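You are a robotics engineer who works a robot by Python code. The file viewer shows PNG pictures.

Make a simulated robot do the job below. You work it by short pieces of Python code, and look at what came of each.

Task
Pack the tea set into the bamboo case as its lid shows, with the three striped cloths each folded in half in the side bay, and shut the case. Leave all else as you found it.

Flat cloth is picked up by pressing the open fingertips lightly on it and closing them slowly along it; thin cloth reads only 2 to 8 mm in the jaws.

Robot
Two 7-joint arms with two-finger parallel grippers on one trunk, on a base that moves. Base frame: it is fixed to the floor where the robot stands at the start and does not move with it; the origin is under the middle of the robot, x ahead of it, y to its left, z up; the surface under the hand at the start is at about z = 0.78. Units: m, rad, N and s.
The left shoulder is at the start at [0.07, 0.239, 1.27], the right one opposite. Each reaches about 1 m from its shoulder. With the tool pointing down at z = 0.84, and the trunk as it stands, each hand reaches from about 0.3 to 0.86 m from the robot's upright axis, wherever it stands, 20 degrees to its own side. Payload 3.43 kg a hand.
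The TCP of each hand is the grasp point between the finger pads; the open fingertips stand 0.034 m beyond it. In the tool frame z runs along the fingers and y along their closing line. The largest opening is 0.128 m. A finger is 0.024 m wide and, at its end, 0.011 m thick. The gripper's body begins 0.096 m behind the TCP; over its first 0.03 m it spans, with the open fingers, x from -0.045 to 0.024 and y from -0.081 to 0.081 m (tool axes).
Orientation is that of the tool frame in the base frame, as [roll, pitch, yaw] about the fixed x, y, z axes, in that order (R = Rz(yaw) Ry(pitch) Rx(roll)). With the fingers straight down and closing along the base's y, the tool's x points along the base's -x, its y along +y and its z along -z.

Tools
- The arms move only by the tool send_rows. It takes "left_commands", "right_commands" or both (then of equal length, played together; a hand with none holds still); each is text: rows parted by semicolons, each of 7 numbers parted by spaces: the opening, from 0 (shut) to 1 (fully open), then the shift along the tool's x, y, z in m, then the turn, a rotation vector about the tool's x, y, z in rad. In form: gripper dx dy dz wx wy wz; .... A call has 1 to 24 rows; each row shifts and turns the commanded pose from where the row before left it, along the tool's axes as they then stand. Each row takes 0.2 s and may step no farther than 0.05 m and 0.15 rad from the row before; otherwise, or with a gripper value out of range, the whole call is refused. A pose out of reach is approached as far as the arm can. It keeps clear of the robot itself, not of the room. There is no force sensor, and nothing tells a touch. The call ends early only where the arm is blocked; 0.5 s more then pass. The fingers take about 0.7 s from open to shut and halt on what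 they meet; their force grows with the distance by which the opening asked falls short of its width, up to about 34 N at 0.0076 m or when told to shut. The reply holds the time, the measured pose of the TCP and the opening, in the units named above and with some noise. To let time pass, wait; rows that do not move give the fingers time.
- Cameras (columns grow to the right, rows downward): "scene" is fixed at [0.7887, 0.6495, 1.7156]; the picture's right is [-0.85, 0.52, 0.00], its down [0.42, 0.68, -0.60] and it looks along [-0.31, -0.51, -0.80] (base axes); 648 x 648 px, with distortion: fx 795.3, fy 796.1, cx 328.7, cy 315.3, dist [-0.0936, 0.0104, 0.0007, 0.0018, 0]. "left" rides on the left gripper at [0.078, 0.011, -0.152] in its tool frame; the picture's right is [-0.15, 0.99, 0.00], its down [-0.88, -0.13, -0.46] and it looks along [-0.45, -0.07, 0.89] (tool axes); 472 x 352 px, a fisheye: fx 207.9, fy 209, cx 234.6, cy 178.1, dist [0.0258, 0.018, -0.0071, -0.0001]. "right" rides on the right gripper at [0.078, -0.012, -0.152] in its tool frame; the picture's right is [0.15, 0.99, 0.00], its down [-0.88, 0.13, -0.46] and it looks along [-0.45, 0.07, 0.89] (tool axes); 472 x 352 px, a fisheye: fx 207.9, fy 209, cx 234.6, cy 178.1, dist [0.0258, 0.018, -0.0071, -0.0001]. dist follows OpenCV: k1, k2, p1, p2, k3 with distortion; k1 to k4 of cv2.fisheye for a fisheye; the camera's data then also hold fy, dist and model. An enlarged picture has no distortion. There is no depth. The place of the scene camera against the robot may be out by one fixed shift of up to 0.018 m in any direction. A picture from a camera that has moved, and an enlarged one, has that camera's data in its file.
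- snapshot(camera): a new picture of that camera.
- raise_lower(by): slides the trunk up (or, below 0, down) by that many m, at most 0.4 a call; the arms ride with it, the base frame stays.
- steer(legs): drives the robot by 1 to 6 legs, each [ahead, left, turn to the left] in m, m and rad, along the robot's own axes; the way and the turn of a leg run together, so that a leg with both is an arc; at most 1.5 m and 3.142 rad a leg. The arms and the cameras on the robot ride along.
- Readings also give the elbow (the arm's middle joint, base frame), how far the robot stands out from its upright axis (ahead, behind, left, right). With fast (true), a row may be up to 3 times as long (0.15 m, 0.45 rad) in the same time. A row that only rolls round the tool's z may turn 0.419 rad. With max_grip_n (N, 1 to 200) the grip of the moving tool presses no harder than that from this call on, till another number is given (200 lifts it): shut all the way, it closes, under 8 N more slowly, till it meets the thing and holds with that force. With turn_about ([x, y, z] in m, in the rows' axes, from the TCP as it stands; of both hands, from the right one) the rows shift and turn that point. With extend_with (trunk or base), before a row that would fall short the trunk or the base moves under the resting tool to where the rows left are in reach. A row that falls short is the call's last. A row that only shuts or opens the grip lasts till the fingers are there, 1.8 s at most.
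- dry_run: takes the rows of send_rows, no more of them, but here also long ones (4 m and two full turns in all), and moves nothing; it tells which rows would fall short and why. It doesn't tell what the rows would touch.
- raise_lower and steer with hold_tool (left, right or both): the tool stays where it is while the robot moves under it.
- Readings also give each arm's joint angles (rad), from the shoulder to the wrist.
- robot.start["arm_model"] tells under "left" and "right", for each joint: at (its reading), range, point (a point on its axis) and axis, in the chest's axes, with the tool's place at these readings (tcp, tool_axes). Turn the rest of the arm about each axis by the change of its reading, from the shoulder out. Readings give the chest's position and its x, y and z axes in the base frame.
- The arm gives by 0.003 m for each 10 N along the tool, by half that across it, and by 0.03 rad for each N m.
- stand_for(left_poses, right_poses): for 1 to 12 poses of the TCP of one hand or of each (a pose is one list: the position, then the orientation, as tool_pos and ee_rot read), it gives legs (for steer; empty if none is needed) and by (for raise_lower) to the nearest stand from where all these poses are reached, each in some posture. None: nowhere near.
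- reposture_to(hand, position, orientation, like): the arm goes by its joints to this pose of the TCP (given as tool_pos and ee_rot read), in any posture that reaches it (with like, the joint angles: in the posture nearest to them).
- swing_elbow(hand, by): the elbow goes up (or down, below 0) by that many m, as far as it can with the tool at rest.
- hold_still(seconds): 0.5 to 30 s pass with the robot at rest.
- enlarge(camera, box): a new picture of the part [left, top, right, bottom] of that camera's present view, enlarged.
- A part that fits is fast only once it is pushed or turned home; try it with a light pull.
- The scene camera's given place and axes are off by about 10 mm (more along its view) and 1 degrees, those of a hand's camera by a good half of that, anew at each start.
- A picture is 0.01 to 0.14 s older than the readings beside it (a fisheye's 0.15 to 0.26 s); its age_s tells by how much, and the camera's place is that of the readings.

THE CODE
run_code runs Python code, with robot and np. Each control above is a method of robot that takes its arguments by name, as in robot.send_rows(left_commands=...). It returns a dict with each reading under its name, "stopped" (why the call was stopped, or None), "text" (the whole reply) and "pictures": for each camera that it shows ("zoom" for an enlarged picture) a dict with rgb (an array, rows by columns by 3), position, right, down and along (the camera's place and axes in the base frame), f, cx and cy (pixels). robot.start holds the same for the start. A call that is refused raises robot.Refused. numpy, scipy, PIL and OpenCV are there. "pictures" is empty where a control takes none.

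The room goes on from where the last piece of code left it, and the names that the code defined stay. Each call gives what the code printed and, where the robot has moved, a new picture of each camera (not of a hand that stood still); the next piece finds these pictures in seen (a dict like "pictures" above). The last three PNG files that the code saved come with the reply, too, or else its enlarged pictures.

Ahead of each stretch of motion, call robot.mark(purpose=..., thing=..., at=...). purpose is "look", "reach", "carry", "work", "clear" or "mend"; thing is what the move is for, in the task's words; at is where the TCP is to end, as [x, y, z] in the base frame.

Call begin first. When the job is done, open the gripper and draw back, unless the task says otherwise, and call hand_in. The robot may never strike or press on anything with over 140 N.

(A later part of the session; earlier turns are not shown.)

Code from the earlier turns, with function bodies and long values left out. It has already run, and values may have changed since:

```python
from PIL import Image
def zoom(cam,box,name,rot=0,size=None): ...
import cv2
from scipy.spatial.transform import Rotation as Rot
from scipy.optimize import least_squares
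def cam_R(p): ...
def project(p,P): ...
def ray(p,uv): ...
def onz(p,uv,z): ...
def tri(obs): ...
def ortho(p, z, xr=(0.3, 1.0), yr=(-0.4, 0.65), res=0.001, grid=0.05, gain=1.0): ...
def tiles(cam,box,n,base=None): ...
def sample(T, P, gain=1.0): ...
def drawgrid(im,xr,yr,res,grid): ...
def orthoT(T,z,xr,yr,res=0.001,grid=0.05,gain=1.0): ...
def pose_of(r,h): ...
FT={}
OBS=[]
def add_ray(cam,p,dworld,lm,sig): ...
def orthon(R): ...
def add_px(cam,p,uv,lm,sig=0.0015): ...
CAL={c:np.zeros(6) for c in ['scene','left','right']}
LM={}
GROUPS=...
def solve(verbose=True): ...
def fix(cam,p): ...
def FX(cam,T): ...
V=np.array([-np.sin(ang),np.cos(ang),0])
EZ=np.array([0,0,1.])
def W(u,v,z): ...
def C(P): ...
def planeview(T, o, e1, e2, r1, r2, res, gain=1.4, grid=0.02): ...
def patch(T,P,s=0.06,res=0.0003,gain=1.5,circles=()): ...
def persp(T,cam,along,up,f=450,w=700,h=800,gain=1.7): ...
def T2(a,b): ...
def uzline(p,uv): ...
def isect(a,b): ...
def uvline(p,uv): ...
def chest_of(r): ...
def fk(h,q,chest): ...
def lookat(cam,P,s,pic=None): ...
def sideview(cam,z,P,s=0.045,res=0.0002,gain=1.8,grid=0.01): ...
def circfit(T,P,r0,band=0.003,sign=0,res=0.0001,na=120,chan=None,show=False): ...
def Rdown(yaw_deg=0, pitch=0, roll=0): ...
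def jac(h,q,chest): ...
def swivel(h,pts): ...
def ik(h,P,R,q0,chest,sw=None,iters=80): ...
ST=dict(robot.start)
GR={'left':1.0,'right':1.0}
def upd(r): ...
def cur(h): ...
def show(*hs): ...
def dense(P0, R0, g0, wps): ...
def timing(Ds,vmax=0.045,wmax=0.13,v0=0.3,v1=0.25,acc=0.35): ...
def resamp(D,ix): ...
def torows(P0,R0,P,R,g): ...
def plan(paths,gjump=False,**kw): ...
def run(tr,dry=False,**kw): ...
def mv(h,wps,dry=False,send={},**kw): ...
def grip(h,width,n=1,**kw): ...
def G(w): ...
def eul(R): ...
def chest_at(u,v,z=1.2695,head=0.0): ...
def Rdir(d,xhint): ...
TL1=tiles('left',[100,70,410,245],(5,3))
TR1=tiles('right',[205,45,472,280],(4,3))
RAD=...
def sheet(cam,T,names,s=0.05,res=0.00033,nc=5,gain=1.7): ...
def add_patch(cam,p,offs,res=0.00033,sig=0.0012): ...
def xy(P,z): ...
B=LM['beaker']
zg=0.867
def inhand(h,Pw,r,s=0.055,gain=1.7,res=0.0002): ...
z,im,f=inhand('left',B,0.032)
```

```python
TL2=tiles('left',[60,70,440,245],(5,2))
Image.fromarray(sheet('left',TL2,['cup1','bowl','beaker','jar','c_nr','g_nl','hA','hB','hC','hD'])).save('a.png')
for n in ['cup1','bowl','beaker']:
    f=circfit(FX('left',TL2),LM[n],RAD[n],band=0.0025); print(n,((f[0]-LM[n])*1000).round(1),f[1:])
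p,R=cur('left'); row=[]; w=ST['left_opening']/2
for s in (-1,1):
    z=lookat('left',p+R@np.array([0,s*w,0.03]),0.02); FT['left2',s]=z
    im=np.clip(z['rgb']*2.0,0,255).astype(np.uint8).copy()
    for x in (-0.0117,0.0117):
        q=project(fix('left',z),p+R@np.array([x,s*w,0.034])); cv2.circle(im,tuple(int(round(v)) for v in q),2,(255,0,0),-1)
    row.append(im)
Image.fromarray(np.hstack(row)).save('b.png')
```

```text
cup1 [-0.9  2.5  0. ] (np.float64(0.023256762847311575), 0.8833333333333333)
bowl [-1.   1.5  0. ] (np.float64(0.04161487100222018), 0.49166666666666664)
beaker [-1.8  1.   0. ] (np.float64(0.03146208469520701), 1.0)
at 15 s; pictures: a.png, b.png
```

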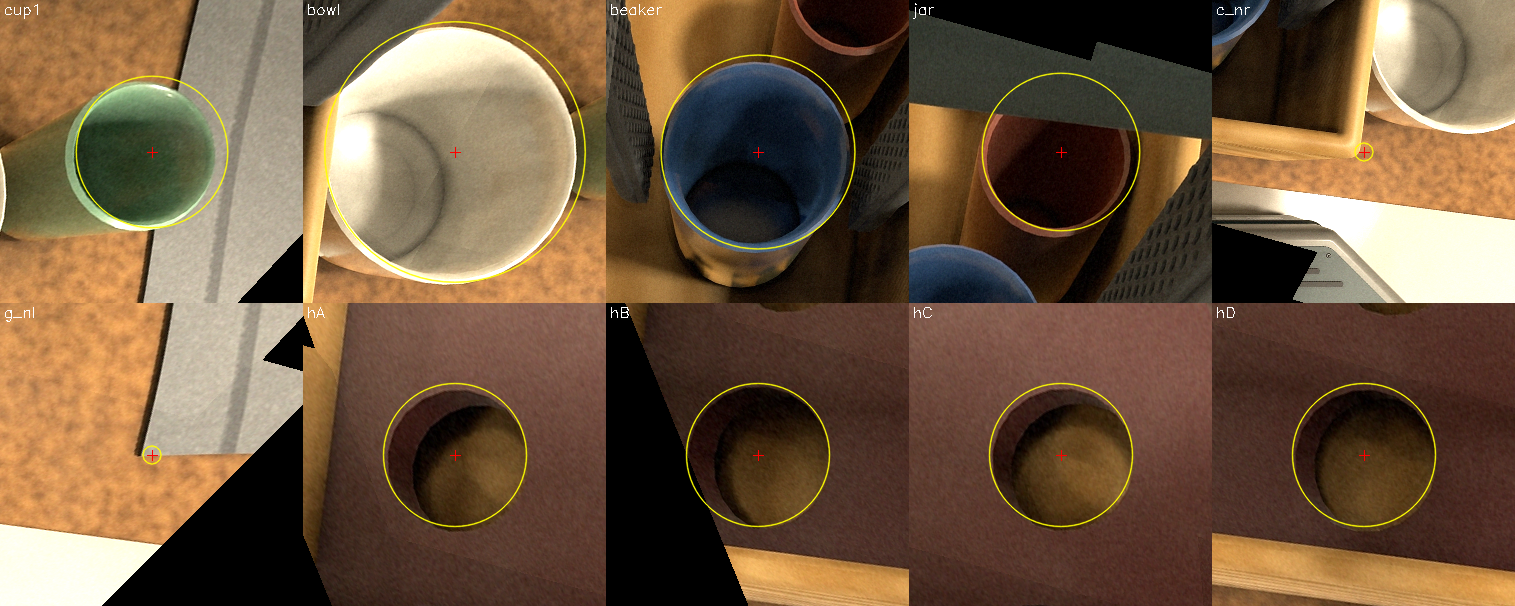

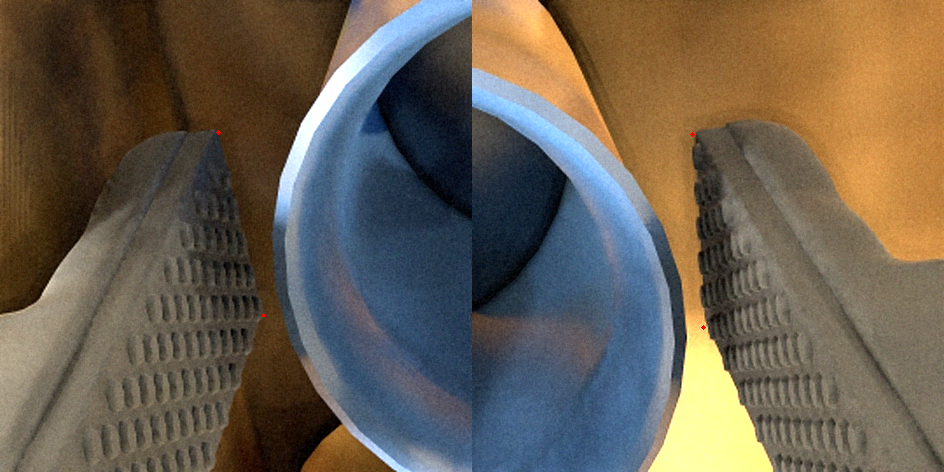

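```python
add_patch('left',TL2[0],{'cup1':(-12,4.5),'bowl':(-6.5,3.5),'beaker':(-3,5.4),'jar':(-6.5,8.5),'c_nr':(-6,5),'g_nl':(-11,1),'hA':(2.5,4),'hB':(1.5,2),'hC':(1.5,4),'hD':(0.5,2.5)},sig=0.0015)
p,R=cur('left'); w=ST['left_opening']/2
for s,uvs in ((-1,[(216,131),(261,316)]),(1,[(223,129),(234,327)])):
    for x,uv in zip((0.0117,-0.0117),uvs): add_px('left',FT['left2',s],uv,p+R@np.array([x,s*w,0.034]),0.002)
VIEW={}
def solve(verbose=True):
    names=sorted({o[4] for o in OBS if isinstance(o[4],str)}); idx={n:i for i,n in enumerate(names)}
    cams=['scene','left','right']; views=[]; vi=[]
    for o in OBS:
        if o[0]=='scene' or not isinstance(o[4],str): vi.append(-1); continue
        for k,(c,pp) in enumerate(views):
            if c==o[0] and np.linalg.norm(pp-o[1])<0.003: vi.append(k); break
        else: views.append((o[0],o[1])); vi.append(len(views)-1)
    vi=np.array(vi); nv=len(views); nl=len(names)
    for n in names:
        if n not in LM:
            A=np.zeros((3,3));b=np.zeros(3)
            for o in OBS:
                if isinstance(o[4],str) and o[4]==n:
                    d=o[2].T@o[3];M=np.eye(3)-np.outer(d,d);A+=M;b+=M@o[1]
            A[2,2]+=1e-4;b[2]+=1e-4*0.8; LM[n]=np.linalg.solve(A,b)
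    x0=np.concatenate([CAL[c] for c in cams]+[LM[n] for n in names]+[np.zeros(6*nv)])
    ci=np.array([cams.index(o[0]) for o in OBS]); O=np.array([o[1] for o in OBS]); RR=np.array([o[2] for o in OBS]); D=np.array([o[3] for o in OBS]); sg=np.array([o[5] for o in OBS])
    li=np.array([idx[o[4]] if isinstance(o[4],str) else -1 for o in OBS]); FXp=np.array([np.zeros(3) if isinstance(o[4],str) else o[4] for o in OBS])
    def res(x,raw=False):
        Cc=x[:18].reshape(3,6); L=x[18:18+3*nl].reshape(-1,3); Vv=np.vstack([x[18+3*nl:].reshape(-1,6),np.zeros(6)])
        P=np.where((li>=0)[:,None],L[li],FXp); T=Cc[ci]+Vv[vi]
        X=np.einsum('nij,nj->ni',RR,P-O)-T[:,:3]
        X=np.einsum('nji,nj->ni',Rot.from_rotvec(T[:,3:]).as_matrix(),X)
        dist=np.linalg.norm(X,axis=1); e=X/dist[:,None]-D
        if raw: return np.linalg.norm(e,axis=1)*dist
        out=[(e/sg[:,None]).ravel(),Cc[0,:3]/0.015,Cc[0,3:]/0.015,Cc[1:,:3].ravel()/0.004,Cc[1:,3:].ravel()/0.008,Vv[:,:3].ravel()/0.0006,Vv[:,3:].ravel()/0.0015]
        for g,m in GROUPS.items():
            z=np.array([L[idx[n],2] for n in m if n in idx]); out.append((z-z.mean())/0.0005)
            if g=='table': out.append([(z.mean()-0.782)/0.006])
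        return np.concatenate(out)
    s=least_squares(res,x0,loss='soft_l1',f_scale=2.0)
    for i,c in enumerate(cams): CAL[c]=s.x[6*i:6*i+6].copy()
    for n in names: LM[n]=s.x[18+3*idx[n]:21+3*idx[n]].copy()
    e=res(s.x,True)
    if verbose:
        for c in cams: print(c,np.round(CAL[c][:3]*1000,1),np.round(np.degrees(CAL[c][3:]),2))
        for v,x in zip(views,s.x[18+3*nl:].reshape(-1,6)): print(' view',v[0],np.round(x[:3]*1000,1),np.round(np.degrees(x[3:]),2))
        for n in names: print(n,np.round(LM[n],4),np.round(C(LM[n])[:2],4),'err',np.round(e[li==idx[n]]*1000,1))
        print('fixed',np.round(e[li<0]*1000,1))
solve(); print(cur('left')[0])
```

```text
scene [-27.   20.   11.7] [-0.93 -0.5  -0.11]
left [-2.2  2.1  1. ] [-0.22  0.23 -0.16]
right [ 0.5 -6.4  6.2] [ 0.08  0.33 -0.25]
 view right [ 0.1 -0.1  0.1] [ 0.01  0.05 -0.02]
 view left [ 0.2  0.2 -0.1] [-0.05  0.03  0.03]
 view left [ 0.  -0.5  0.6] [0.04 0.02 0.03]
 view right [-0.1 -0.  -0.1] [ 0.   -0.03  0.02]
 view left [-0.2  0.5 -0.5] [-0.01 -0.03 -0.07]
b_fl [0.9763 0.1192 0.778 ] [0.5834 0.0569] err [0.7 1. ]
b_nr [ 0.6914 -0.0892  0.7781] [ 0.3277 -0.1864] err [0.5 1. ]
beaker [0.4604 0.1928 0.8562] [0.0624 0.0635] err [0.3 0.3 0.9 0.2 0.3 0.1]
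bowl [0.4425 0.0746 0.8318] [ 0.0599 -0.056 ] err [0.5 0.1 0.3 0.1 0.2 0.1]
c_fr [0.7005 0.0983 0.8678] [0.3126 0.0007] err [1.1 0.9 0.8]
c_nr [0.3895 0.1381 0.8684] [-0.0009  0.0001] err [0.6 0.2 0.4 0.5 0.3]
cup1 [ 0.4587 -0.0252  0.8191] [ 0.0887 -0.1529] err [0.3 0.3 0.5 0.4 0.1 0.3]
cup2 [ 0.5709 -0.0545  0.8193] [ 0.2038 -0.1676] err [0.5 0.1 0.8 0.1]
cup3 [0.5894 0.0372 0.8194] [ 0.2104 -0.0742] err [0.2 0.2 0.6 0.5 0.4]
cup4 [ 0.6599 -0.0796  0.8193] [ 0.2952 -0.181 ] err [0.5 0.3 0.1]
cup5 [6.661e-01 2.000e-04 8.192e-01] [ 0.2911 -0.1011] err [0.3 0.2 0.6 0.3]
g_fl [ 0.6241 -0.1058  0.7783] [ 0.2631 -0.2116] err [0.8 0.5 1. ]
g_fr [ 0.5881 -0.3523  0.778 ] [ 0.2592 -0.4606] err [0.8 0.5 0.7]
g_nl [ 0.3758 -0.066   0.778 ] [ 0.0118 -0.2041] err [1.3 0.3 0.3 0.1 0.4 0.3]
g_nr [ 0.339  -0.3124  0.7781] [ 0.007  -0.4531] err [1.  1.2 0.7 0.2]
hA [0.5543 0.492  0.8023] [0.117  0.3723] err [0.3 0.7 0.5 0.1 0.2]
hB [0.4823 0.5011 0.802 ] [0.0444 0.372 ] err [0.8 0.2 0.4 0.5 0.2]
hBeak [0.682  0.3289 0.8021] [0.2647 0.227 ] err [0.2 0.3]
hBowl [0.6624 0.4566 0.8023] [0.2288 0.3511] err [0.2 0.6 0. ]
hC [0.5437 0.4126 0.8024] [0.1167 0.2922] err [0.2 0.5 0.4 0.2 0.2]
hD [0.4728 0.4219 0.8023] [0.0452 0.2923] err [0.1 0.5 0.3 0.2 0.2]
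hE [0.5336 0.3331 0.8022] [0.1169 0.2121] err [0.5 0.4]
hF [0.4619 0.3424 0.8021] [0.0446 0.2121] err [0.5 0.4 0. ]
hJar [0.6046 0.3388 0.8021] [0.1866 0.2269] err [0.5 0.4 0.8]
jar [0.5309 0.1536 0.8399] [0.1374 0.0337] err [0.4 0.7 0.7 0.3 0.3]
jknob [0.6244 0.1697 0.8078] [0.228  0.0617] err [0.6 0.6 1.1 0.2]
r_fr [ 0.9025 -0.3925  0.778 ] [ 0.5761 -0.4601] err [0.4 0.9 0.5]
r_nr [ 0.6518 -0.3537  0.7781] [ 0.3225 -0.4538] err [0.8 1.1 0.9 0.3]
fixed [0.4 0.1 0.3 0.4 0.2 0.2 0.2 0.2 0.2 0.3 0.4 0.3]
[0.4602 0.1921 0.8663]
at 15 s; pictures: none, as the robot has not moved
```

```python
CO=np.array([LM['c_nr'][0],LM['c_nr'][1],0.])
grip('left',0,max_grip_n=16); print(ST['left_opening'])
p,R=cur('left'); zg=p[2]; off=np.array([LM['beaker'][0]-p[0],LM['beaker'][1]-p[1],0]); off=R[:,0]*(off@R[:,0]); print(off)
H=LM['hBeak']-off
robot.mark(purpose='carry',thing='beaker',at=xy(H,zg).tolist())
if 0.055<ST['left_opening']<0.068:
    mv('left',[(xy(p,zg+0.105),Rdown(0),0,0.04),(xy(H,zg+0.105),None,0,0.04),(xy(H,zg+0.024),None,0)],vmax=0.04)
show('left')
def views(Pw,s=0.05,h='left',cams=None,gain=1.7):
    out=[];Zs={}
    for cam in cams or (h,'scene'):
        z=lookat(cam,Pw,s); Zs[cam]=fix(cam,z)
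    return Zs
def circ(im,q,P,r,col=(255,255,0),sc=1.0):
    a=np.linspace(0,2*np.pi,48); uv=project(q,np.asarray(P)+r*np.stack([np.cos(a),np.sin(a),0*a],-1))
    for x in (uv+0.5)*sc-0.5: cv2.circle(im,(int(round(x[0]*16)),int(round(x[1]*16))),16,col,-1,cv2.LINE_AA,4)
def overlay(Zs,circles,name='a',gain=1.8,size=700):
    ims=[]
    for cam,q in Zs.items():
        sc=size/q['rgb'].shape[0]
        im=cv2.resize(np.clip(q['rgb']*float(gain),0,255).astype(np.uint8),None,fx=sc,fy=sc,interpolation=cv2.INTER_CUBIC)
        for P,r,col in circles: circ(im,q,P,r,col,sc)
        ims.append(im)
    Image.fromarray(np.hstack(ims)).save(name+'.png')
YE=(255,255,0);CY=(0,255,255)
p,R=cur('left'); c=p+off; dz=p[2]-zg
Zs=views(xy(c,0.835),0.07)
overlay(Zs,[(LM['hBeak'],0.0325,YE),(xy(c,LM['beaker'][2]+dz),0.032,CY),(xy(c,0.785+dz),0.031,CY)])
```

```text
0.0614
[ 3.47412894e-04 -4.38633767e-05 -1.40069139e-06]
left uvz [0.2658 0.2274 0.8911] yaw 0.2 p -0.2 r 0.1 open 0.0614 q [1.356, 0.752, -1.592, 1.403, -1.702, 1.374, -2.602] elbow [-0.04  0.37  1.2 ] sw 87
t 19.7 chest [0.0053, -0.0002, 1.2695] base [-0.0032, 0.0011, 0.0]
at 20 s; pictures: scene, left, a.png
```

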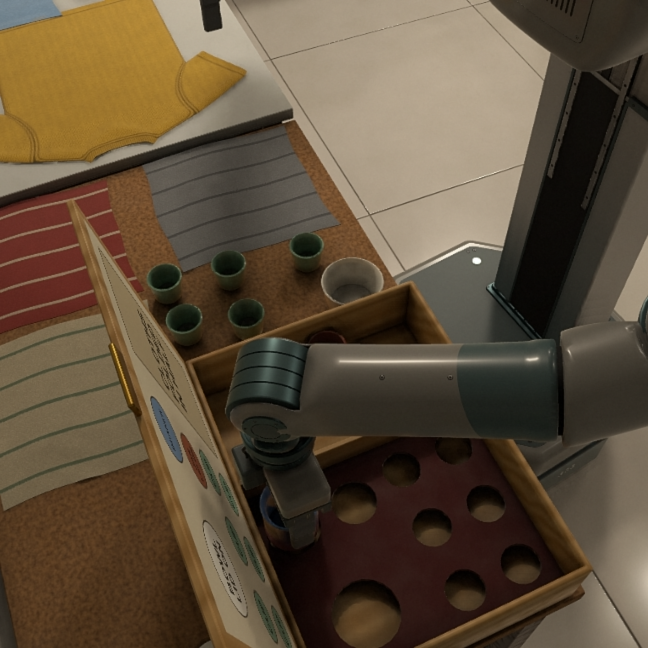

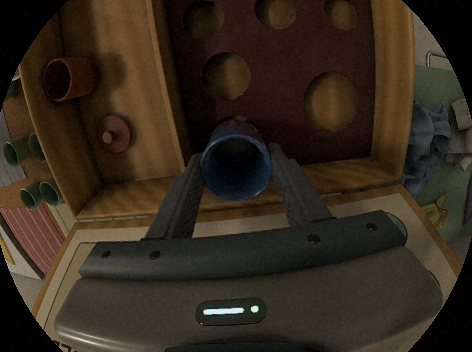

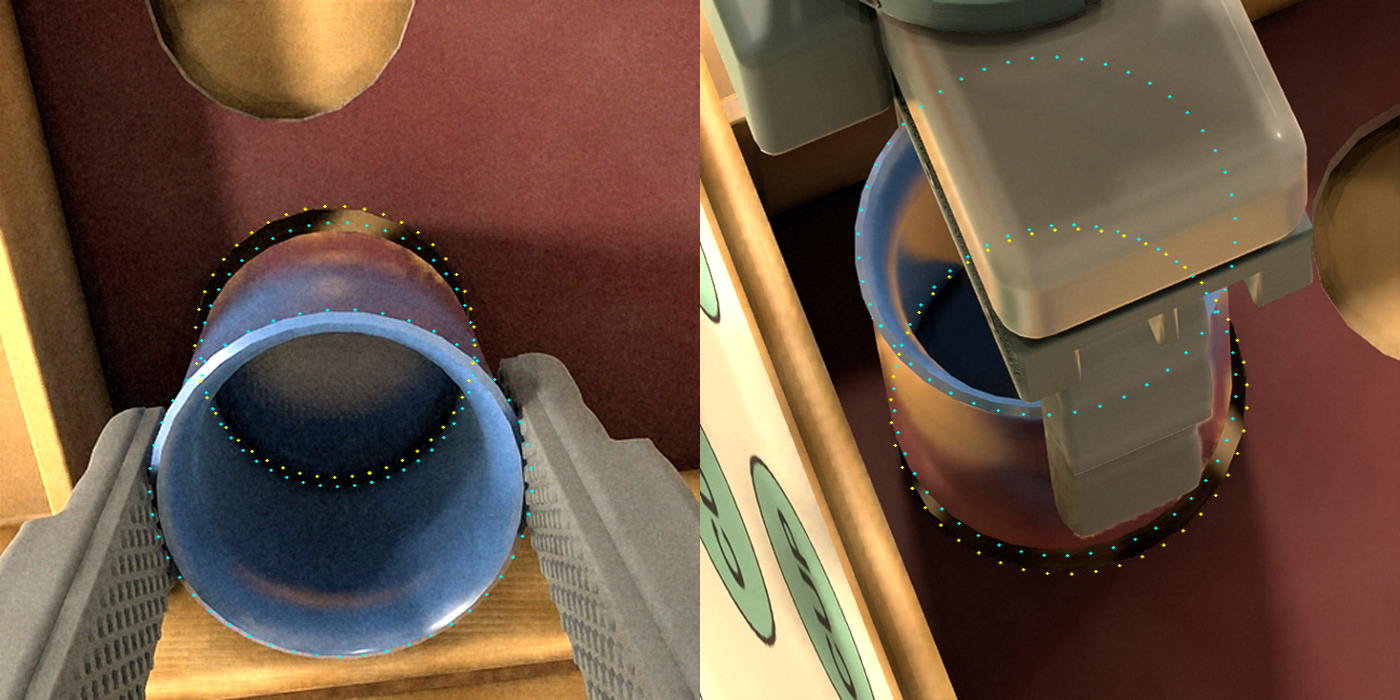

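```python
mv('left',[(xy(H,zg),Rdown(0),0)],vmax=0.012)
show('left'); p,R=cur('left'); c=p+off
Zs=views(xy(c,0.82),0.07)
overlay(Zs,[(LM['hBeak'],0.0325,YE),(xy(c,LM['beaker'][2]+p[2]-zg),0.032,CY)])
```

```text
left uvz [0.2647 0.2267 0.8667] yaw -0.3 p -0.1 r 0.1 open 0.0614 q [1.323, 0.74, -1.599, 1.379, -1.719, 1.34, -2.618] elbow [-0.04  0.36  1.19] sw 87
t 21.1 chest [0.0051, -0.0002, 1.2695] base [-0.0032, 0.0011, 0.0]
at 21 s; pictures: scene, left, a.png
```

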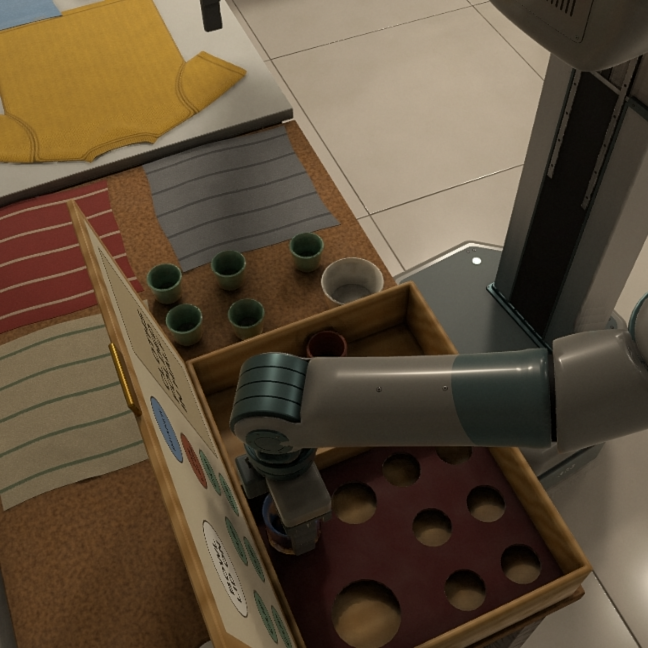

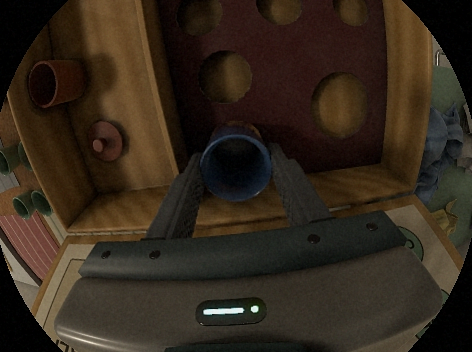

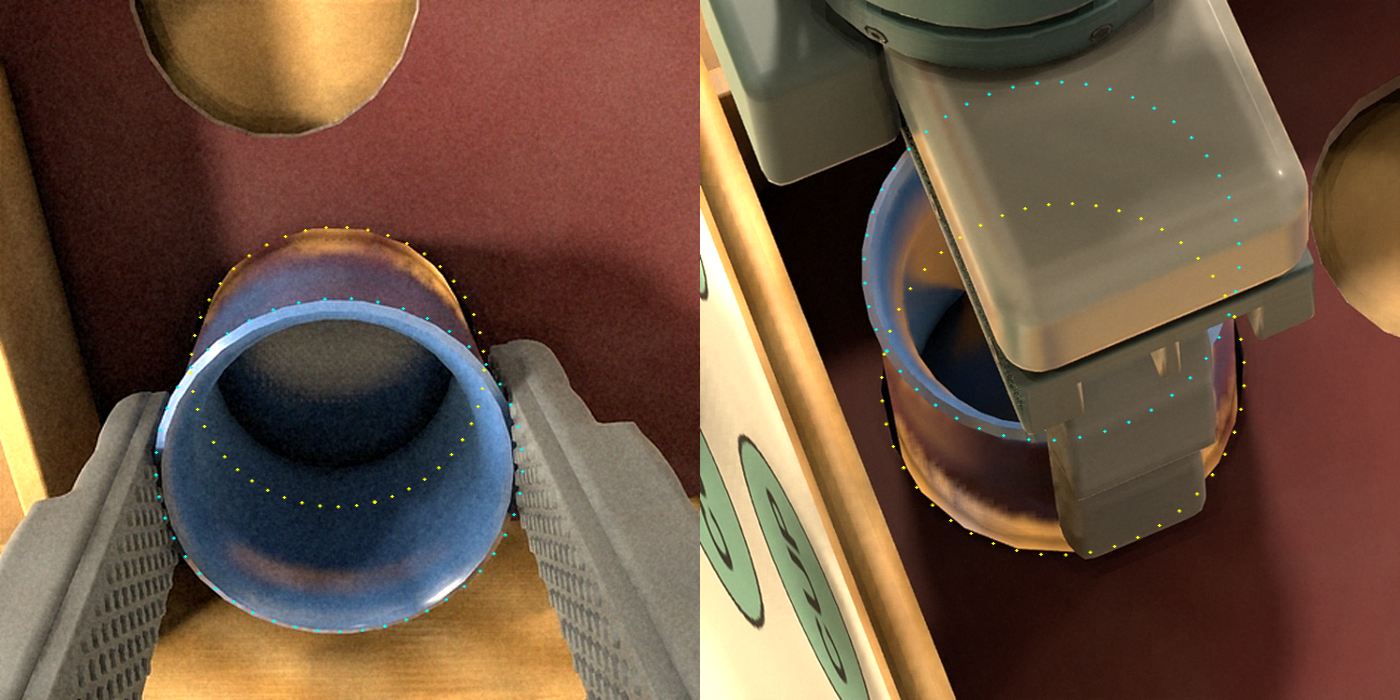

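```python
def boxpts(x,y,z,st=0.006):
    g=[np.linspace(a,b,max(2,int(np.ceil((b-a)/st))+1)) for a,b in (x,y,z)]
    X=np.stack(np.meshgrid(*g,indexing='ij'),-1); m=np.zeros(X.shape[:3],bool); m[[0,-1]]=1;m[:,[0,-1]]=1;m[:,:,[0,-1]]=1
    return X[m]
def hand_pts(w,h='left'):
    o=w/2; parts={}
    parts['tip']=np.vstack([boxpts((-.012,.012),(o,o+.011),(-.010,.034),0.004),boxpts((-.012,.012),(-o-.011,-o),(-.010,.034),0.004)])
    parts['finger']=np.vstack([boxpts((-.012,.012),(o,o+.017),(-.085,-.010),0.004),boxpts((-.012,.012),(-o-.017,-o),(-.085,-.010),0.004)])
    parts['body']=BODY; cy=0.011 if h=='left' else -0.011
    parts['cam']=CAMP+np.array([0,cy,0]); return parts
BODY=np.vstack([boxpts((-.018,.018),(-.083,.083),(-.10,-.083),0.008),boxpts((-.046,.026),(-.083,.083),(-.16,-.096),0.008)])
CAMP=boxpts((0.03,0.105),(-.025,.025),(-.195,-.135),0.01)
def sdbox(X,lo,hi):
    d=np.maximum(np.array(lo)-X,X-np.array(hi)); return np.linalg.norm(np.maximum(d,0),axis=1)+np.minimum(d.max(1),0)
def sdcyl(X,c,r,z0,z1):
    d=np.stack([np.hypot(X[:,0]-c[0],X[:,1]-c[1])-r,np.maximum(z0-X[:,2],X[:,2]-z1)],-1); return np.linalg.norm(np.maximum(d,0),axis=1)+np.minimum(d.max(1),0)
LIDANG=100.2; HINGE=(0.316,0.869)
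THINGS={}
def setthing(n,P,r,ztop): THINGS[n]=(C(np.asarray(P))[:2],r,ztop)
for n in ['cup1','cup2','cup3','cup4','cup5','bowl','jar']: setthing(n,LM[n],RAD[n],LM[n][2])
setthing('beaker',LM['hBeak'],0.032,0.8565)
def envd(Pw,skip=()):
    X=C(Pw); o={}
    o['table']=sdbox(X,(-0.015,-0.47,0.74),(0.6,0.425,0.7765))
    o['near wall']=sdbox(X,(0,0,0.77),(0.008,0.421,0.8684)); o['far wall']=sdbox(X,(0.306,0,0.77),(0.314,0.421,0.8684))
    o['right wall']=sdbox(X,(0,0,0.77),(0.314,0.008,0.8684)); o['left wall']=sdbox(X,(0,0.413,0.77),(0.314,0.421,0.8684))
    o['divider']=sdbox(X,(0,0.165,0.77),(0.314,0.1715,0.851)); o['foam']=sdbox(X,(0,0.17,0.77),(0.314,0.421,0.8022))
    a=np.radians(LIDANG); e=np.array([-np.cos(a),np.sin(a)]); nrm=np.array([np.sin(a),np.cos(a)]); d=X[:,[0,2]]-np.array(HINGE)
    Y=np.c_[d@e,X[:,1],d@nrm]; o['lid']=sdbox(Y,(0,0,0),(0.316,0.421,0.009)); o['tab']=sdbox(Y,(0.31,0.175,0),(0.34,0.246,0.009))
    o['wall']=0.615-X[:,0]; o['desk']=sdbox(X,(0.18,0.43,0.6),(0.62,1.23,0.795)); o['rags']=sdbox(X,(0.2,0.44,0.79),(0.45,0.8,0.85))
    o['shelf']=sdbox(X,(0.41,0.43,1.08),(0.62,1.23,1.115)); o['post']=sdbox(X,(0.565,0.43,0.79),(0.62,0.48,1.1)); o['tray']=sdbox(X,(0.42,0.72,1.1),(0.62,1.05,1.17))
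    o['white']=sdbox(X,(-0.02,-1.6,0.7),(0.62,-0.47,0.81))
    for n,(c,r,zt) in THINGS.items(): o[n]=sdcyl(X,c,r,0.77,zt)
    return {k:v for k,v in o.items() if k not in skip}
def clear(h,P,R,w,q=None,chest=None,skip=()):
    out={}
    for part,X in hand_pts(w,h).items():
        for k,d in envd(X@R.T+P,skip).items(): out[part,k]=d.min()
    segs=[('wrist',P-R[:,2]*0.16,P-R[:,2]*0.236,0.052)]
    if q is not None:
        pts=fk(h,q,chest)[2]; segs+=[('fore',pts[3],pts[5],0.055),('upper',pts[1],pts[3],0.07)]
    for n,a,b,r in segs:
        X=a+np.linspace(0,1,25)[:,None]*(b-a)
        for k,d in envd(X,skip).items(): out[n,k]=d.min()-r
    return out
def check(h,tr,wmin=0.0,skip=(),arm=True,top=5,chest=None,q0=None,sw=None):
    P,R,g=tr[h] if isinstance(tr,dict) else tr
    q=np.array(q0 if q0 is not None else ST[h+'_joint angles']); c=chest or chest_of(ST); best={}; emax=0
    for i in range(len(P)):
        if arm: q,e=ik(h,P[i],R[i],q,c,sw=sw); emax=max(emax,e)
        for k,d in clear(h,P[i],R[i],max(g[i]*0.128,wmin),q if arm else None,c,skip).items():
            if k not in best or d<best[k][0]: best[k]=(d,i)
    s=sorted(best.items(),key=lambda x:x[1][0])[:top]
    print(h,len(P),'rows; ik err %.3f;'%emax,'; '.join('%s-%s %.1f mm @%d'%(k[0],k[1],v[0]*1000,v[1]) for k,v in s)); return s[0][1][0]
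p,R=cur('left'); J=LM['jar']; zj=0.854
GR['left']=G(0.071)
tr=plan({'left':[(xy(p,0.935),Rdown(0),G(0.071),0.03),(xy(J,0.935),Rdown(85),G(0.066),0.03),(xy(J,zj),None,None)]},wmax=0.14)
check('left',tr); run(tr,dry=True)
```

```text
left 17 rows; ik err 0.000; tip-beaker 3.3 mm @0; tip-jar 7.0 mm @15; tip-divider 8.6 mm @0; finger-right wall 9.2 mm @16; tip-right wall 9.8 mm @14
dry 17 rows: every row is in reach
at 21 s; pictures: scene
```

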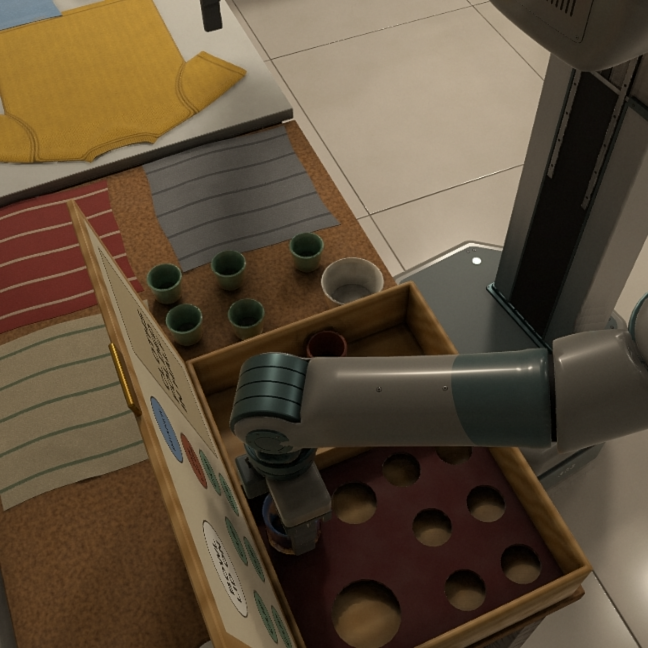

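```python
robot.mark(purpose='clear',thing='beaker',at=xy(p,0.935).tolist())
grip('left',0.071); print(ST['left_opening'])
robot.mark(purpose='reach',thing='jar',at=xy(J,zj).tolist())
run(tr); show('left')
def meas(h,P,r,band=0.0025,s=0.05):
    z=fix(h,lookat(h,P,s)); f=circfit([z],P,r,band=band); print('meas',((f[0]-P)*1000).round(1),'r %.4f q %.2f'%f[1:]); return z,f
z,f=meas('left',J,0.026); print(f[0]-cur('left')[0])
overlay({'l':z},[(J,0.026,YE)])
```

```text
0.0712
left uvz [0.1389 0.0325 0.8552] yaw 85.2 p -0.1 r 0.1 open 0.0663 q [1.23, 0.634, -1.607, 1.922, -1.918, 1.445, -0.468] elbow [-0.02  0.33  1.15] sw 92
t 25.7 chest [0.0048, -0.0009, 1.2689] base [-0.0032, 0.0011, 0.0]
meas [-0.6  2.   0. ] r 0.0230 q 0.68
[-0.00108574  0.0030483  -0.01531276]
at 26 s; pictures: scene, left, a.png
```

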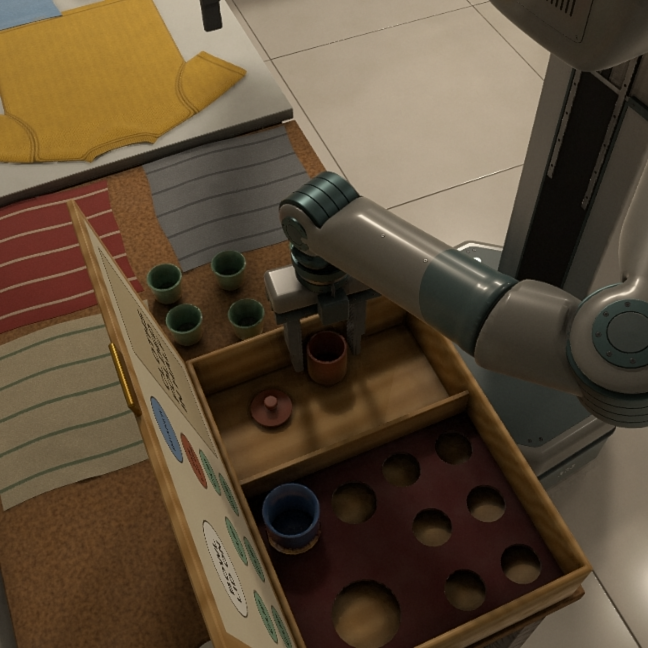

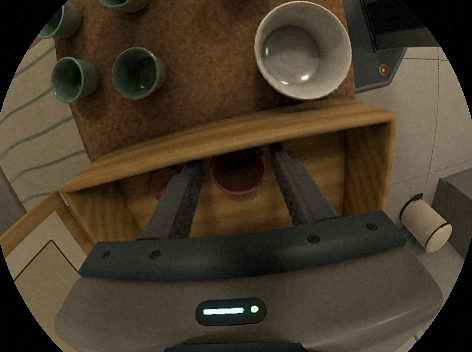

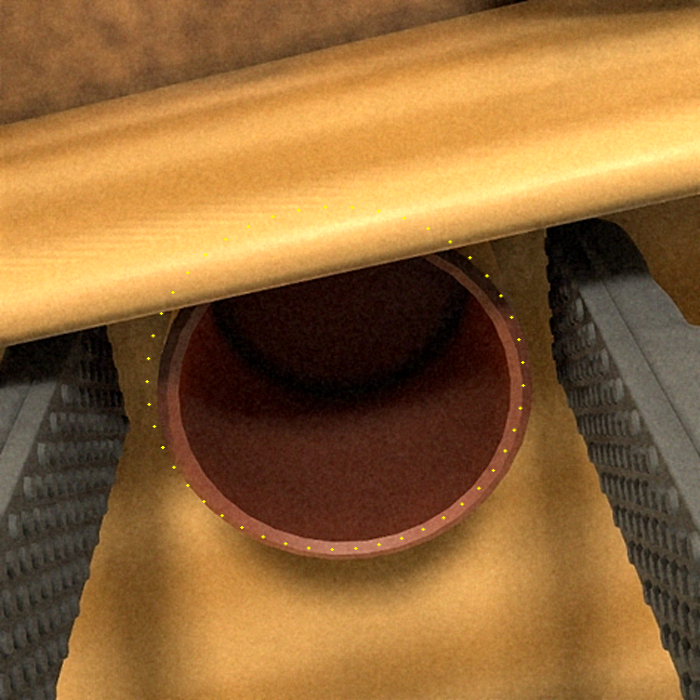

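```python
r=robot.snapshot(camera='left'); print([k for k in r.keys()], r.get('left_tool_pos'))
grip('left',0); print(ST['left_opening'])
p,R=cur('left'); zg=p[2]
z,f=meas('left',xy(p,J[2])+np.array([0,0.0028,0]),0.026,band=0.0012)
offT=R.T@(f[0]-p); print('in hand',offT*1000)
overlay({'l':z},[(f[0],f[1],YE)],'b')
```

```text
['stopped', 'text', 'taken', 'pictures'] None
0.0502
meas [-0.1  0.4  0. ] r 0.0252 q 0.75
in hand [-3.10390114  0.77244984 15.51931813]
at 27 s; pictures: scene, left, b.png
```

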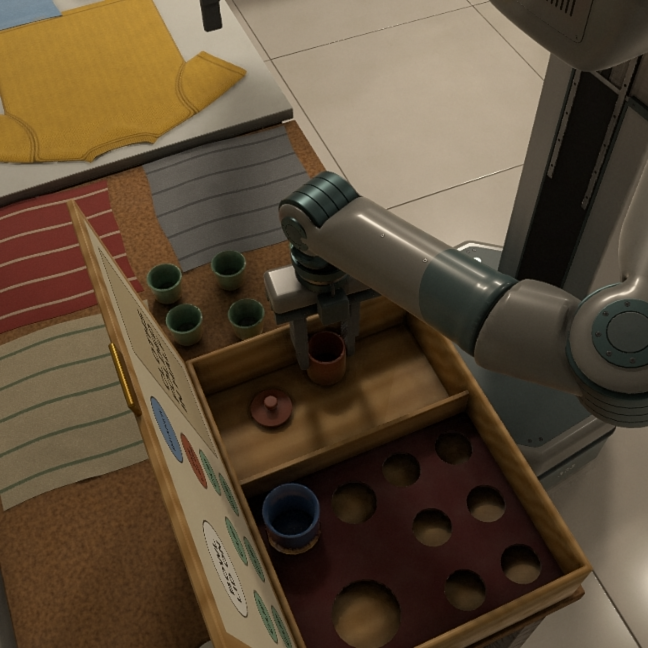

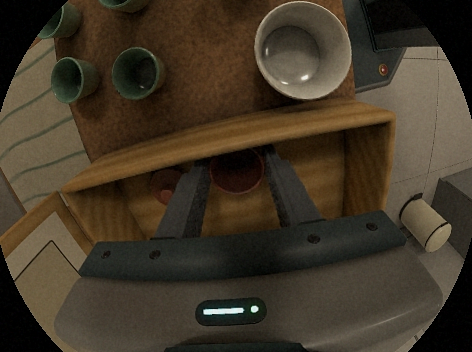

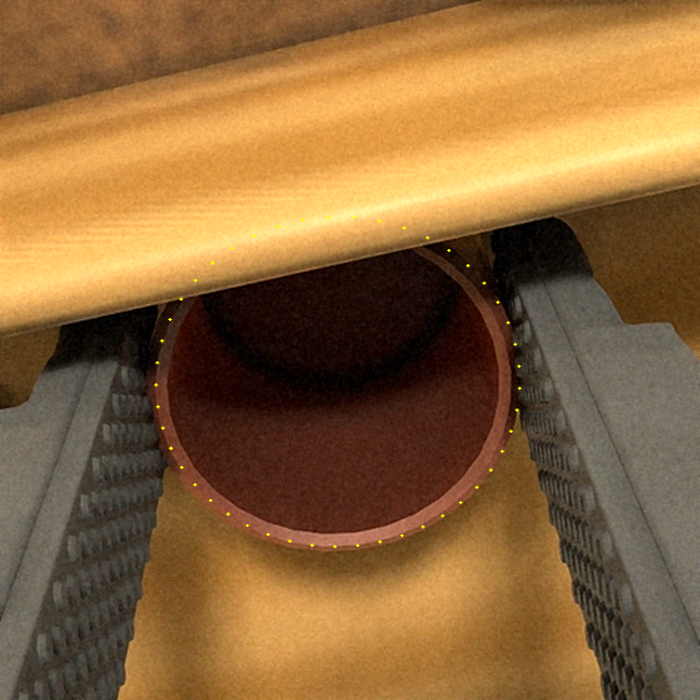

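```python
offT=np.array([-0.0029,0,0]); Rp=Rdown(45); H=LM['hJar']-Rp@offT
THINGS.pop('jar')
tr=plan({'left':[(xy(p+0.004*V,zg+0.10),Rdown(85),0,0.035),(xy(H,zg+0.10),Rp,0,0.035),(xy(H,zg+0.024),None,0)]},vmax=0.04)
if check('left',tr,wmin=0.051)>0.002:
    robot.mark(purpose='carry',thing='jar',at=xy(H,zg).tolist())
    run(tr); show('left')
    p,R=cur('left'); c=p+R@offT; dz=p[2]-zg
    Zs=views(xy(c,0.83),0.06)
    overlay(Zs,[(LM['hJar'],0.0276,YE),(xy(c,J[2]+dz),0.026,CY),(xy(c,0.785+dz),0.026,CY)])
    print((c-LM['hJar'])*1000)
```

```text
left 13 rows; ik err 0.000; tip-right wall 10.0 mm @0; finger-right wall 12.7 mm @0; tip-beaker 17.8 mm @11; tip-divider 18.9 mm @12; finger-beaker 36.5 mm @12
left uvz [0.1852 0.2256 0.8782] yaw 45.2 p 0.1 r 0.0 open 0.0502 q [1.293, 0.902, -1.578, 1.698, -1.773, 1.368, -1.667] elbow [-0.09  0.41  1.19] sw 87
t 30.4 chest [0.0048, -0.0, 1.2695] base [-0.0032, 0.0011, 0.0]
[-0.13999763  0.95654518 76.06596122]
at 30 s; pictures: scene, left, a.png
```

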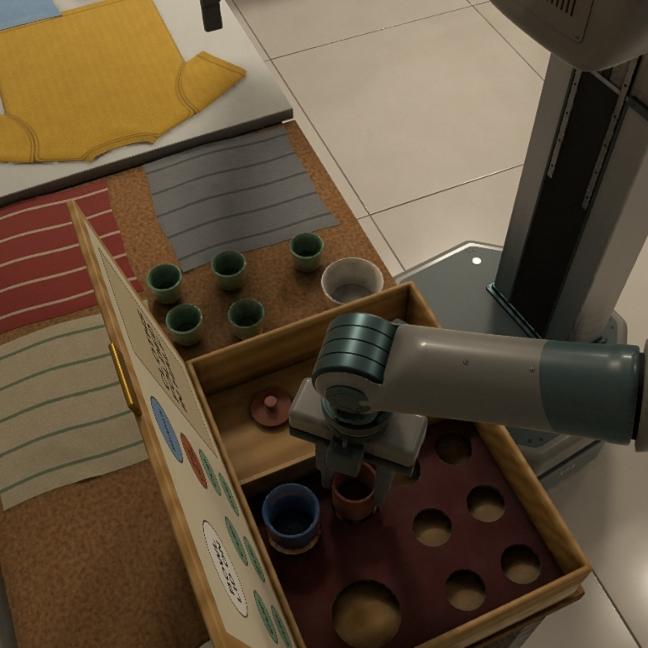

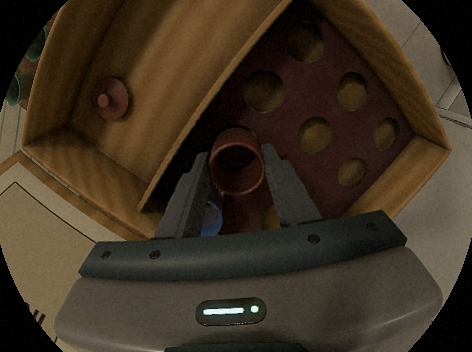

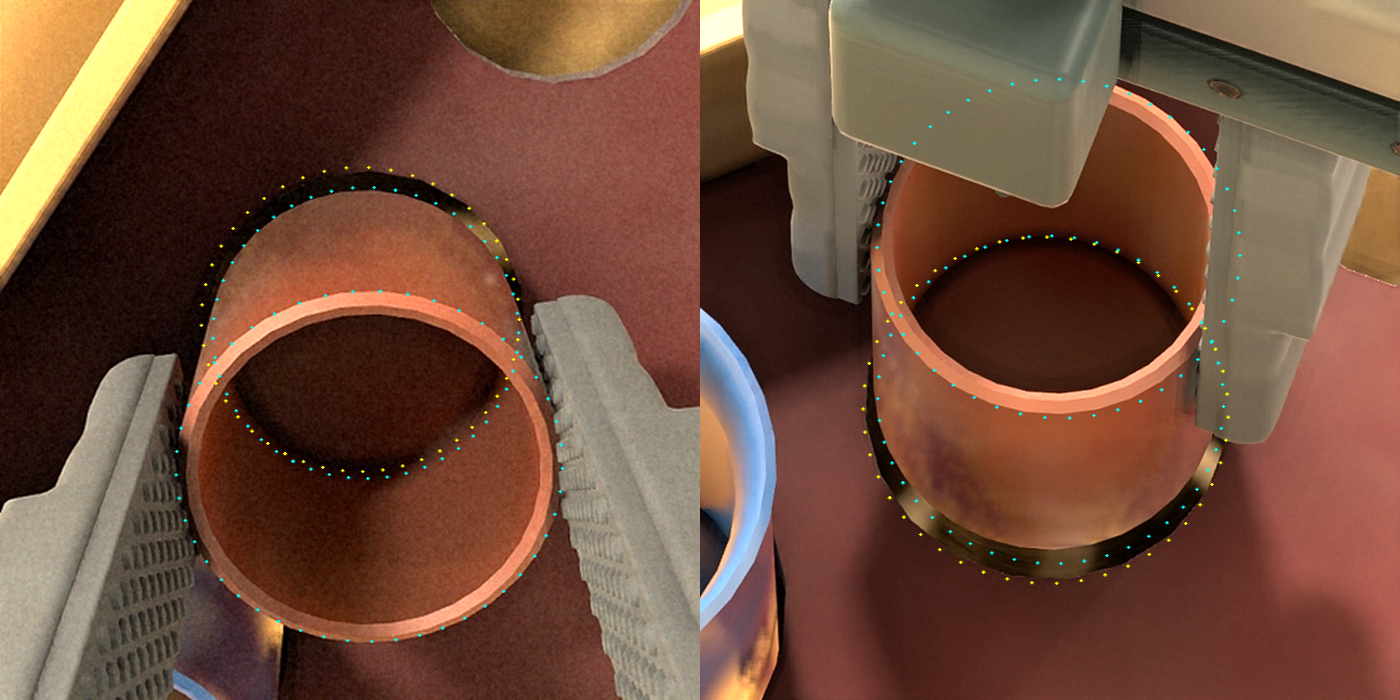

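```python
mv('left',[(xy(H,zg),Rp,0)],vmax=0.012); show('left')
p,R=cur('left'); c=p+R@offT
Zs=views(xy(c,0.82),0.06); overlay(Zs,[(LM['hJar'],0.0276,YE),(xy(c,J[2]+p[2]-zg),0.026,CY)])
K=LM['jknob']; Zk=views(K-0.01*EZ,0.04)
overlay(Zk,[(K,0.008,YE),(xy(K,0.793),0.0265,CY)],'b')
Image.fromarray(np.hstack([planeview([Zk[c_]],xy(K,0),EZ,np.cross(EZ,(lambda d:d/np.linalg.norm(d))(xy(K-Zk[c_]['position'],0))),(0.755,0.835),(-0.035,0.035),0.00012,gain=1.8,grid=0.005) for c_ in Zk])).save('c.png')
```

```text
left uvz [0.1859 0.2246 0.8556] yaw 44.8 p 0.1 r 0.2 open 0.0502 q [1.258, 0.89, -1.585, 1.672, -1.798, 1.332, -1.679] elbow [-0.09  0.41  1.18] sw 86
t 31.9 chest [0.0048, -0.0001, 1.2695] base [-0.0032, 0.0011, 0.0]
at 32 s; pictures: scene, left, a.png, b.png, c.png
```

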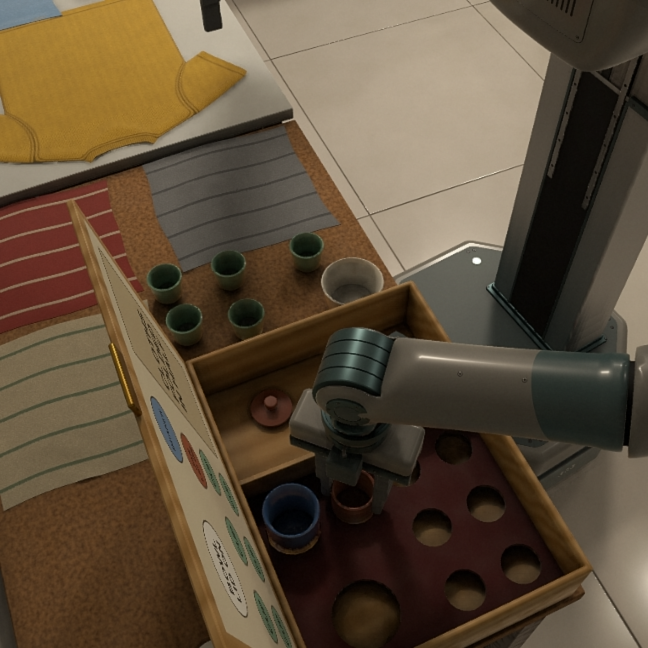

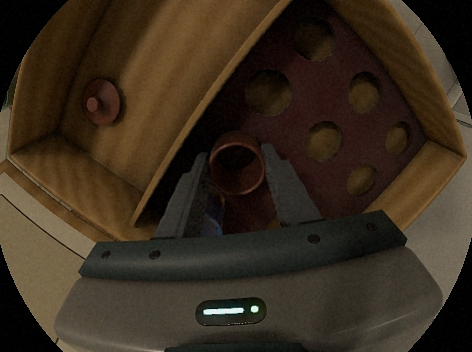

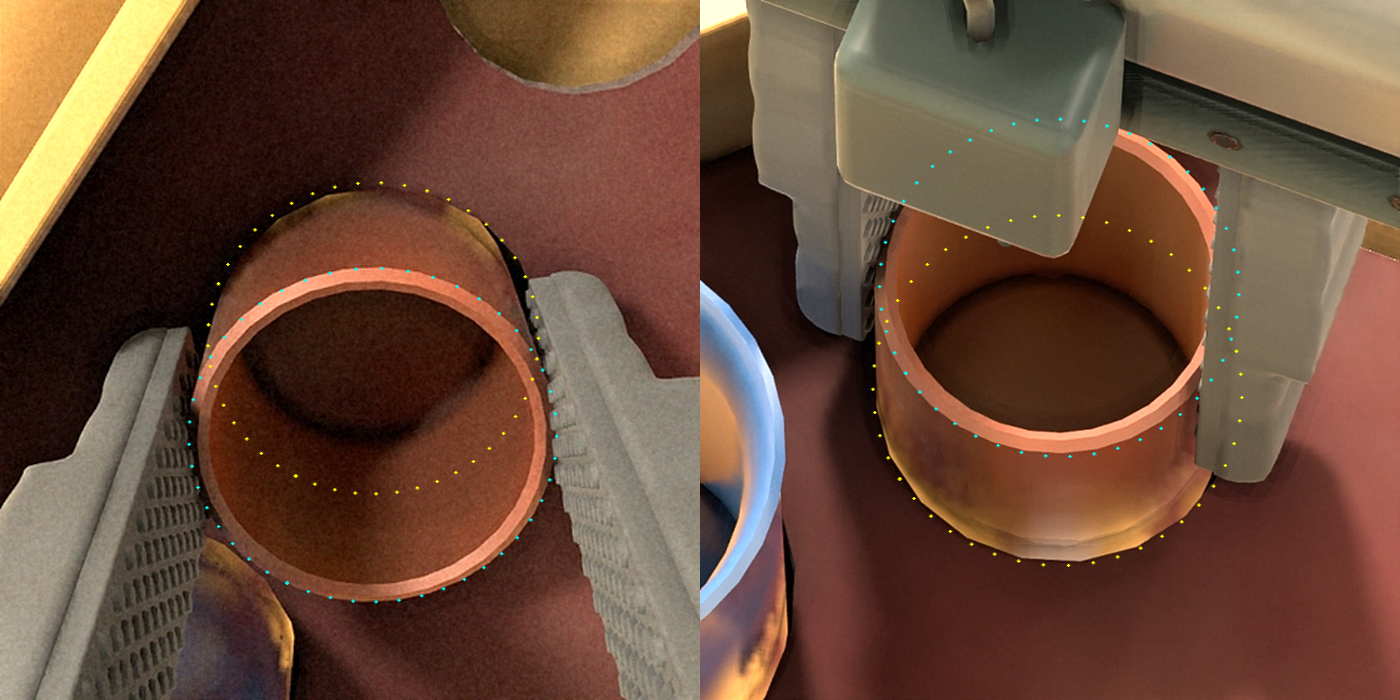

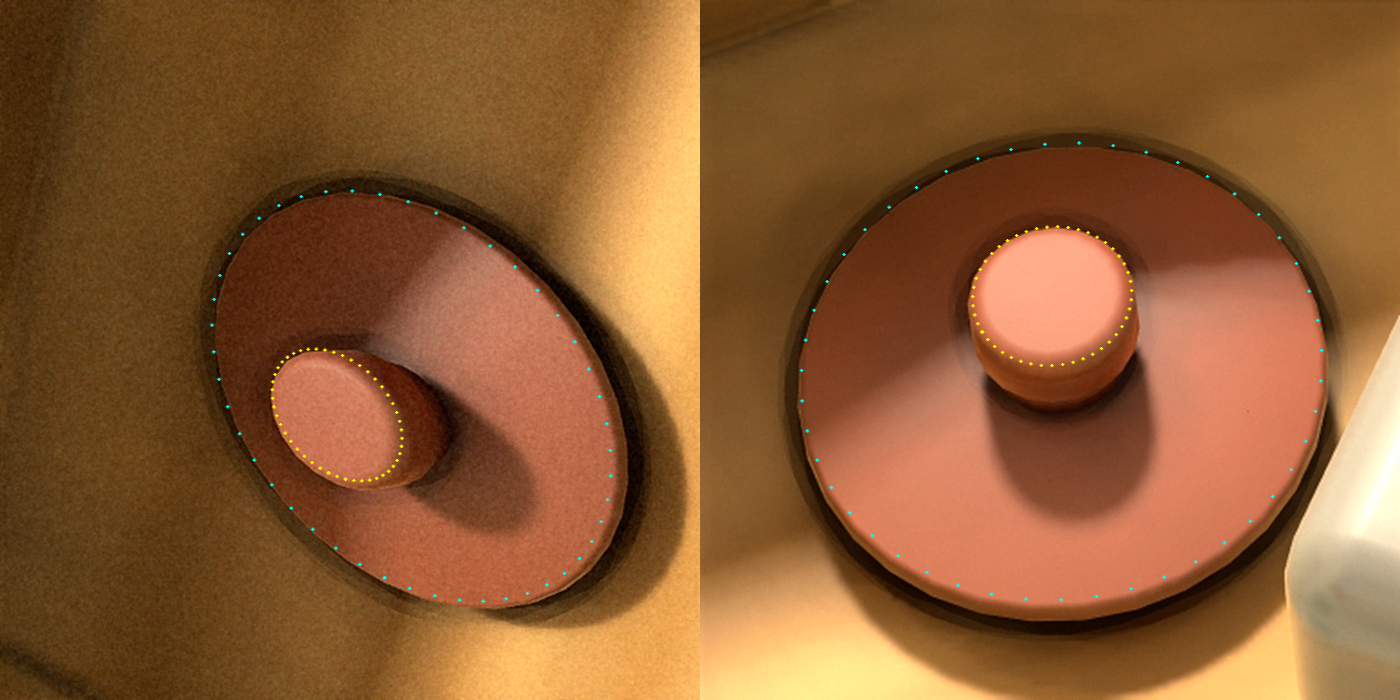

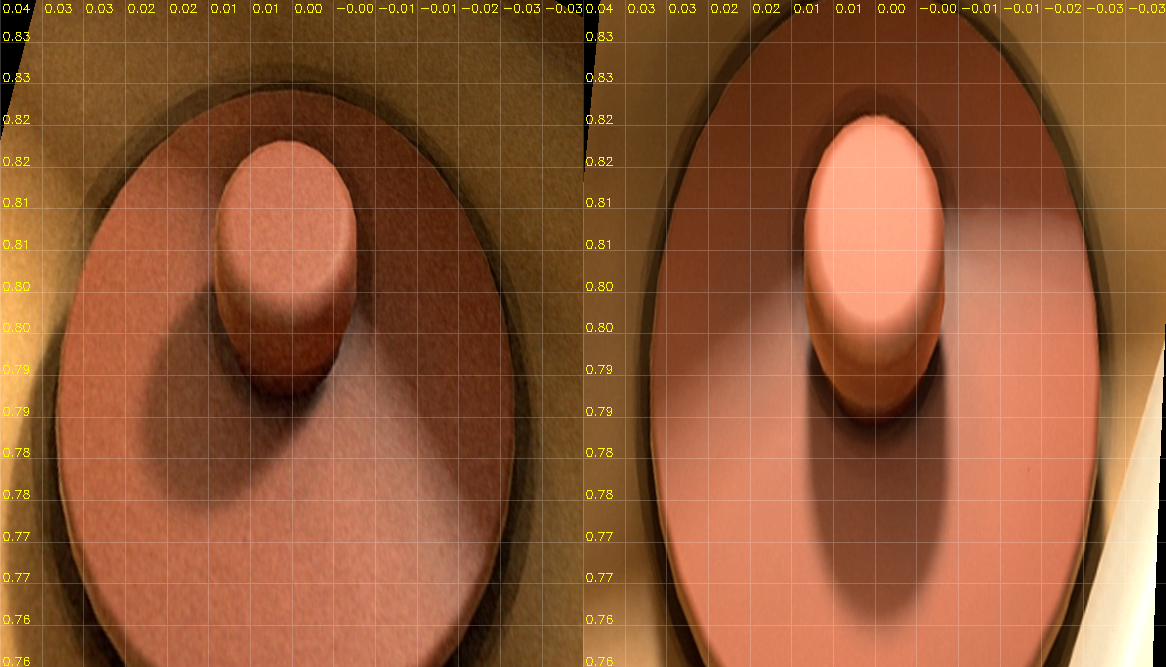

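```python
setthing('jar',LM['hJar'],0.026,0.840)
GR['left']=G(0.061); zk=0.8328
tr=plan({'left':[(xy(p,0.915),Rp,G(0.061),0.03),(xy(K,0.915),Rp,G(0.034),0.04),(xy(K,zk),None,None)]},vmax=0.04)
if check('left',tr)>0.002:
    robot.mark(purpose='clear',thing='jar',at=xy(p,0.915).tolist()); grip('left',0.061)
    robot.mark(purpose='reach',thing='jar lid',at=xy(K,zk).tolist()); run(tr); show('left')
    z,f=meas('left',xy(K,0.7912),0.0272); p,R=cur('left'); print('in hand',R.T@(f[0]-p)*1000)
    overlay({'l':z},[(K,0.008,YE),(f[0],f[1],CY)])
```

```text
left 10 rows; ik err 0.000; tip-jar 4.0 mm @0; body-lid 6.6 mm @9; tip-divider 15.1 mm @0; tip-beaker 15.9 mm @0; finger-right wall 21.1 mm @8
left uvz [0.2292 0.0614 0.8331] yaw 45.0 p 0.1 r -0.2 open 0.0346 q [1.246, 0.557, -1.604, 1.571, -1.852, 1.37, -1.438] elbow [0.   0.3  1.15] sw 91
t 35.3 chest [0.0048, -0.0009, 1.2703] base [-0.0032, 0.0011, 0.0]
meas [0.6 1.1 0. ] r 0.0273 q 0.81
in hand [-1.16174264  0.76378017 41.90077471]
at 35 s; pictures: scene, left, a.png
```

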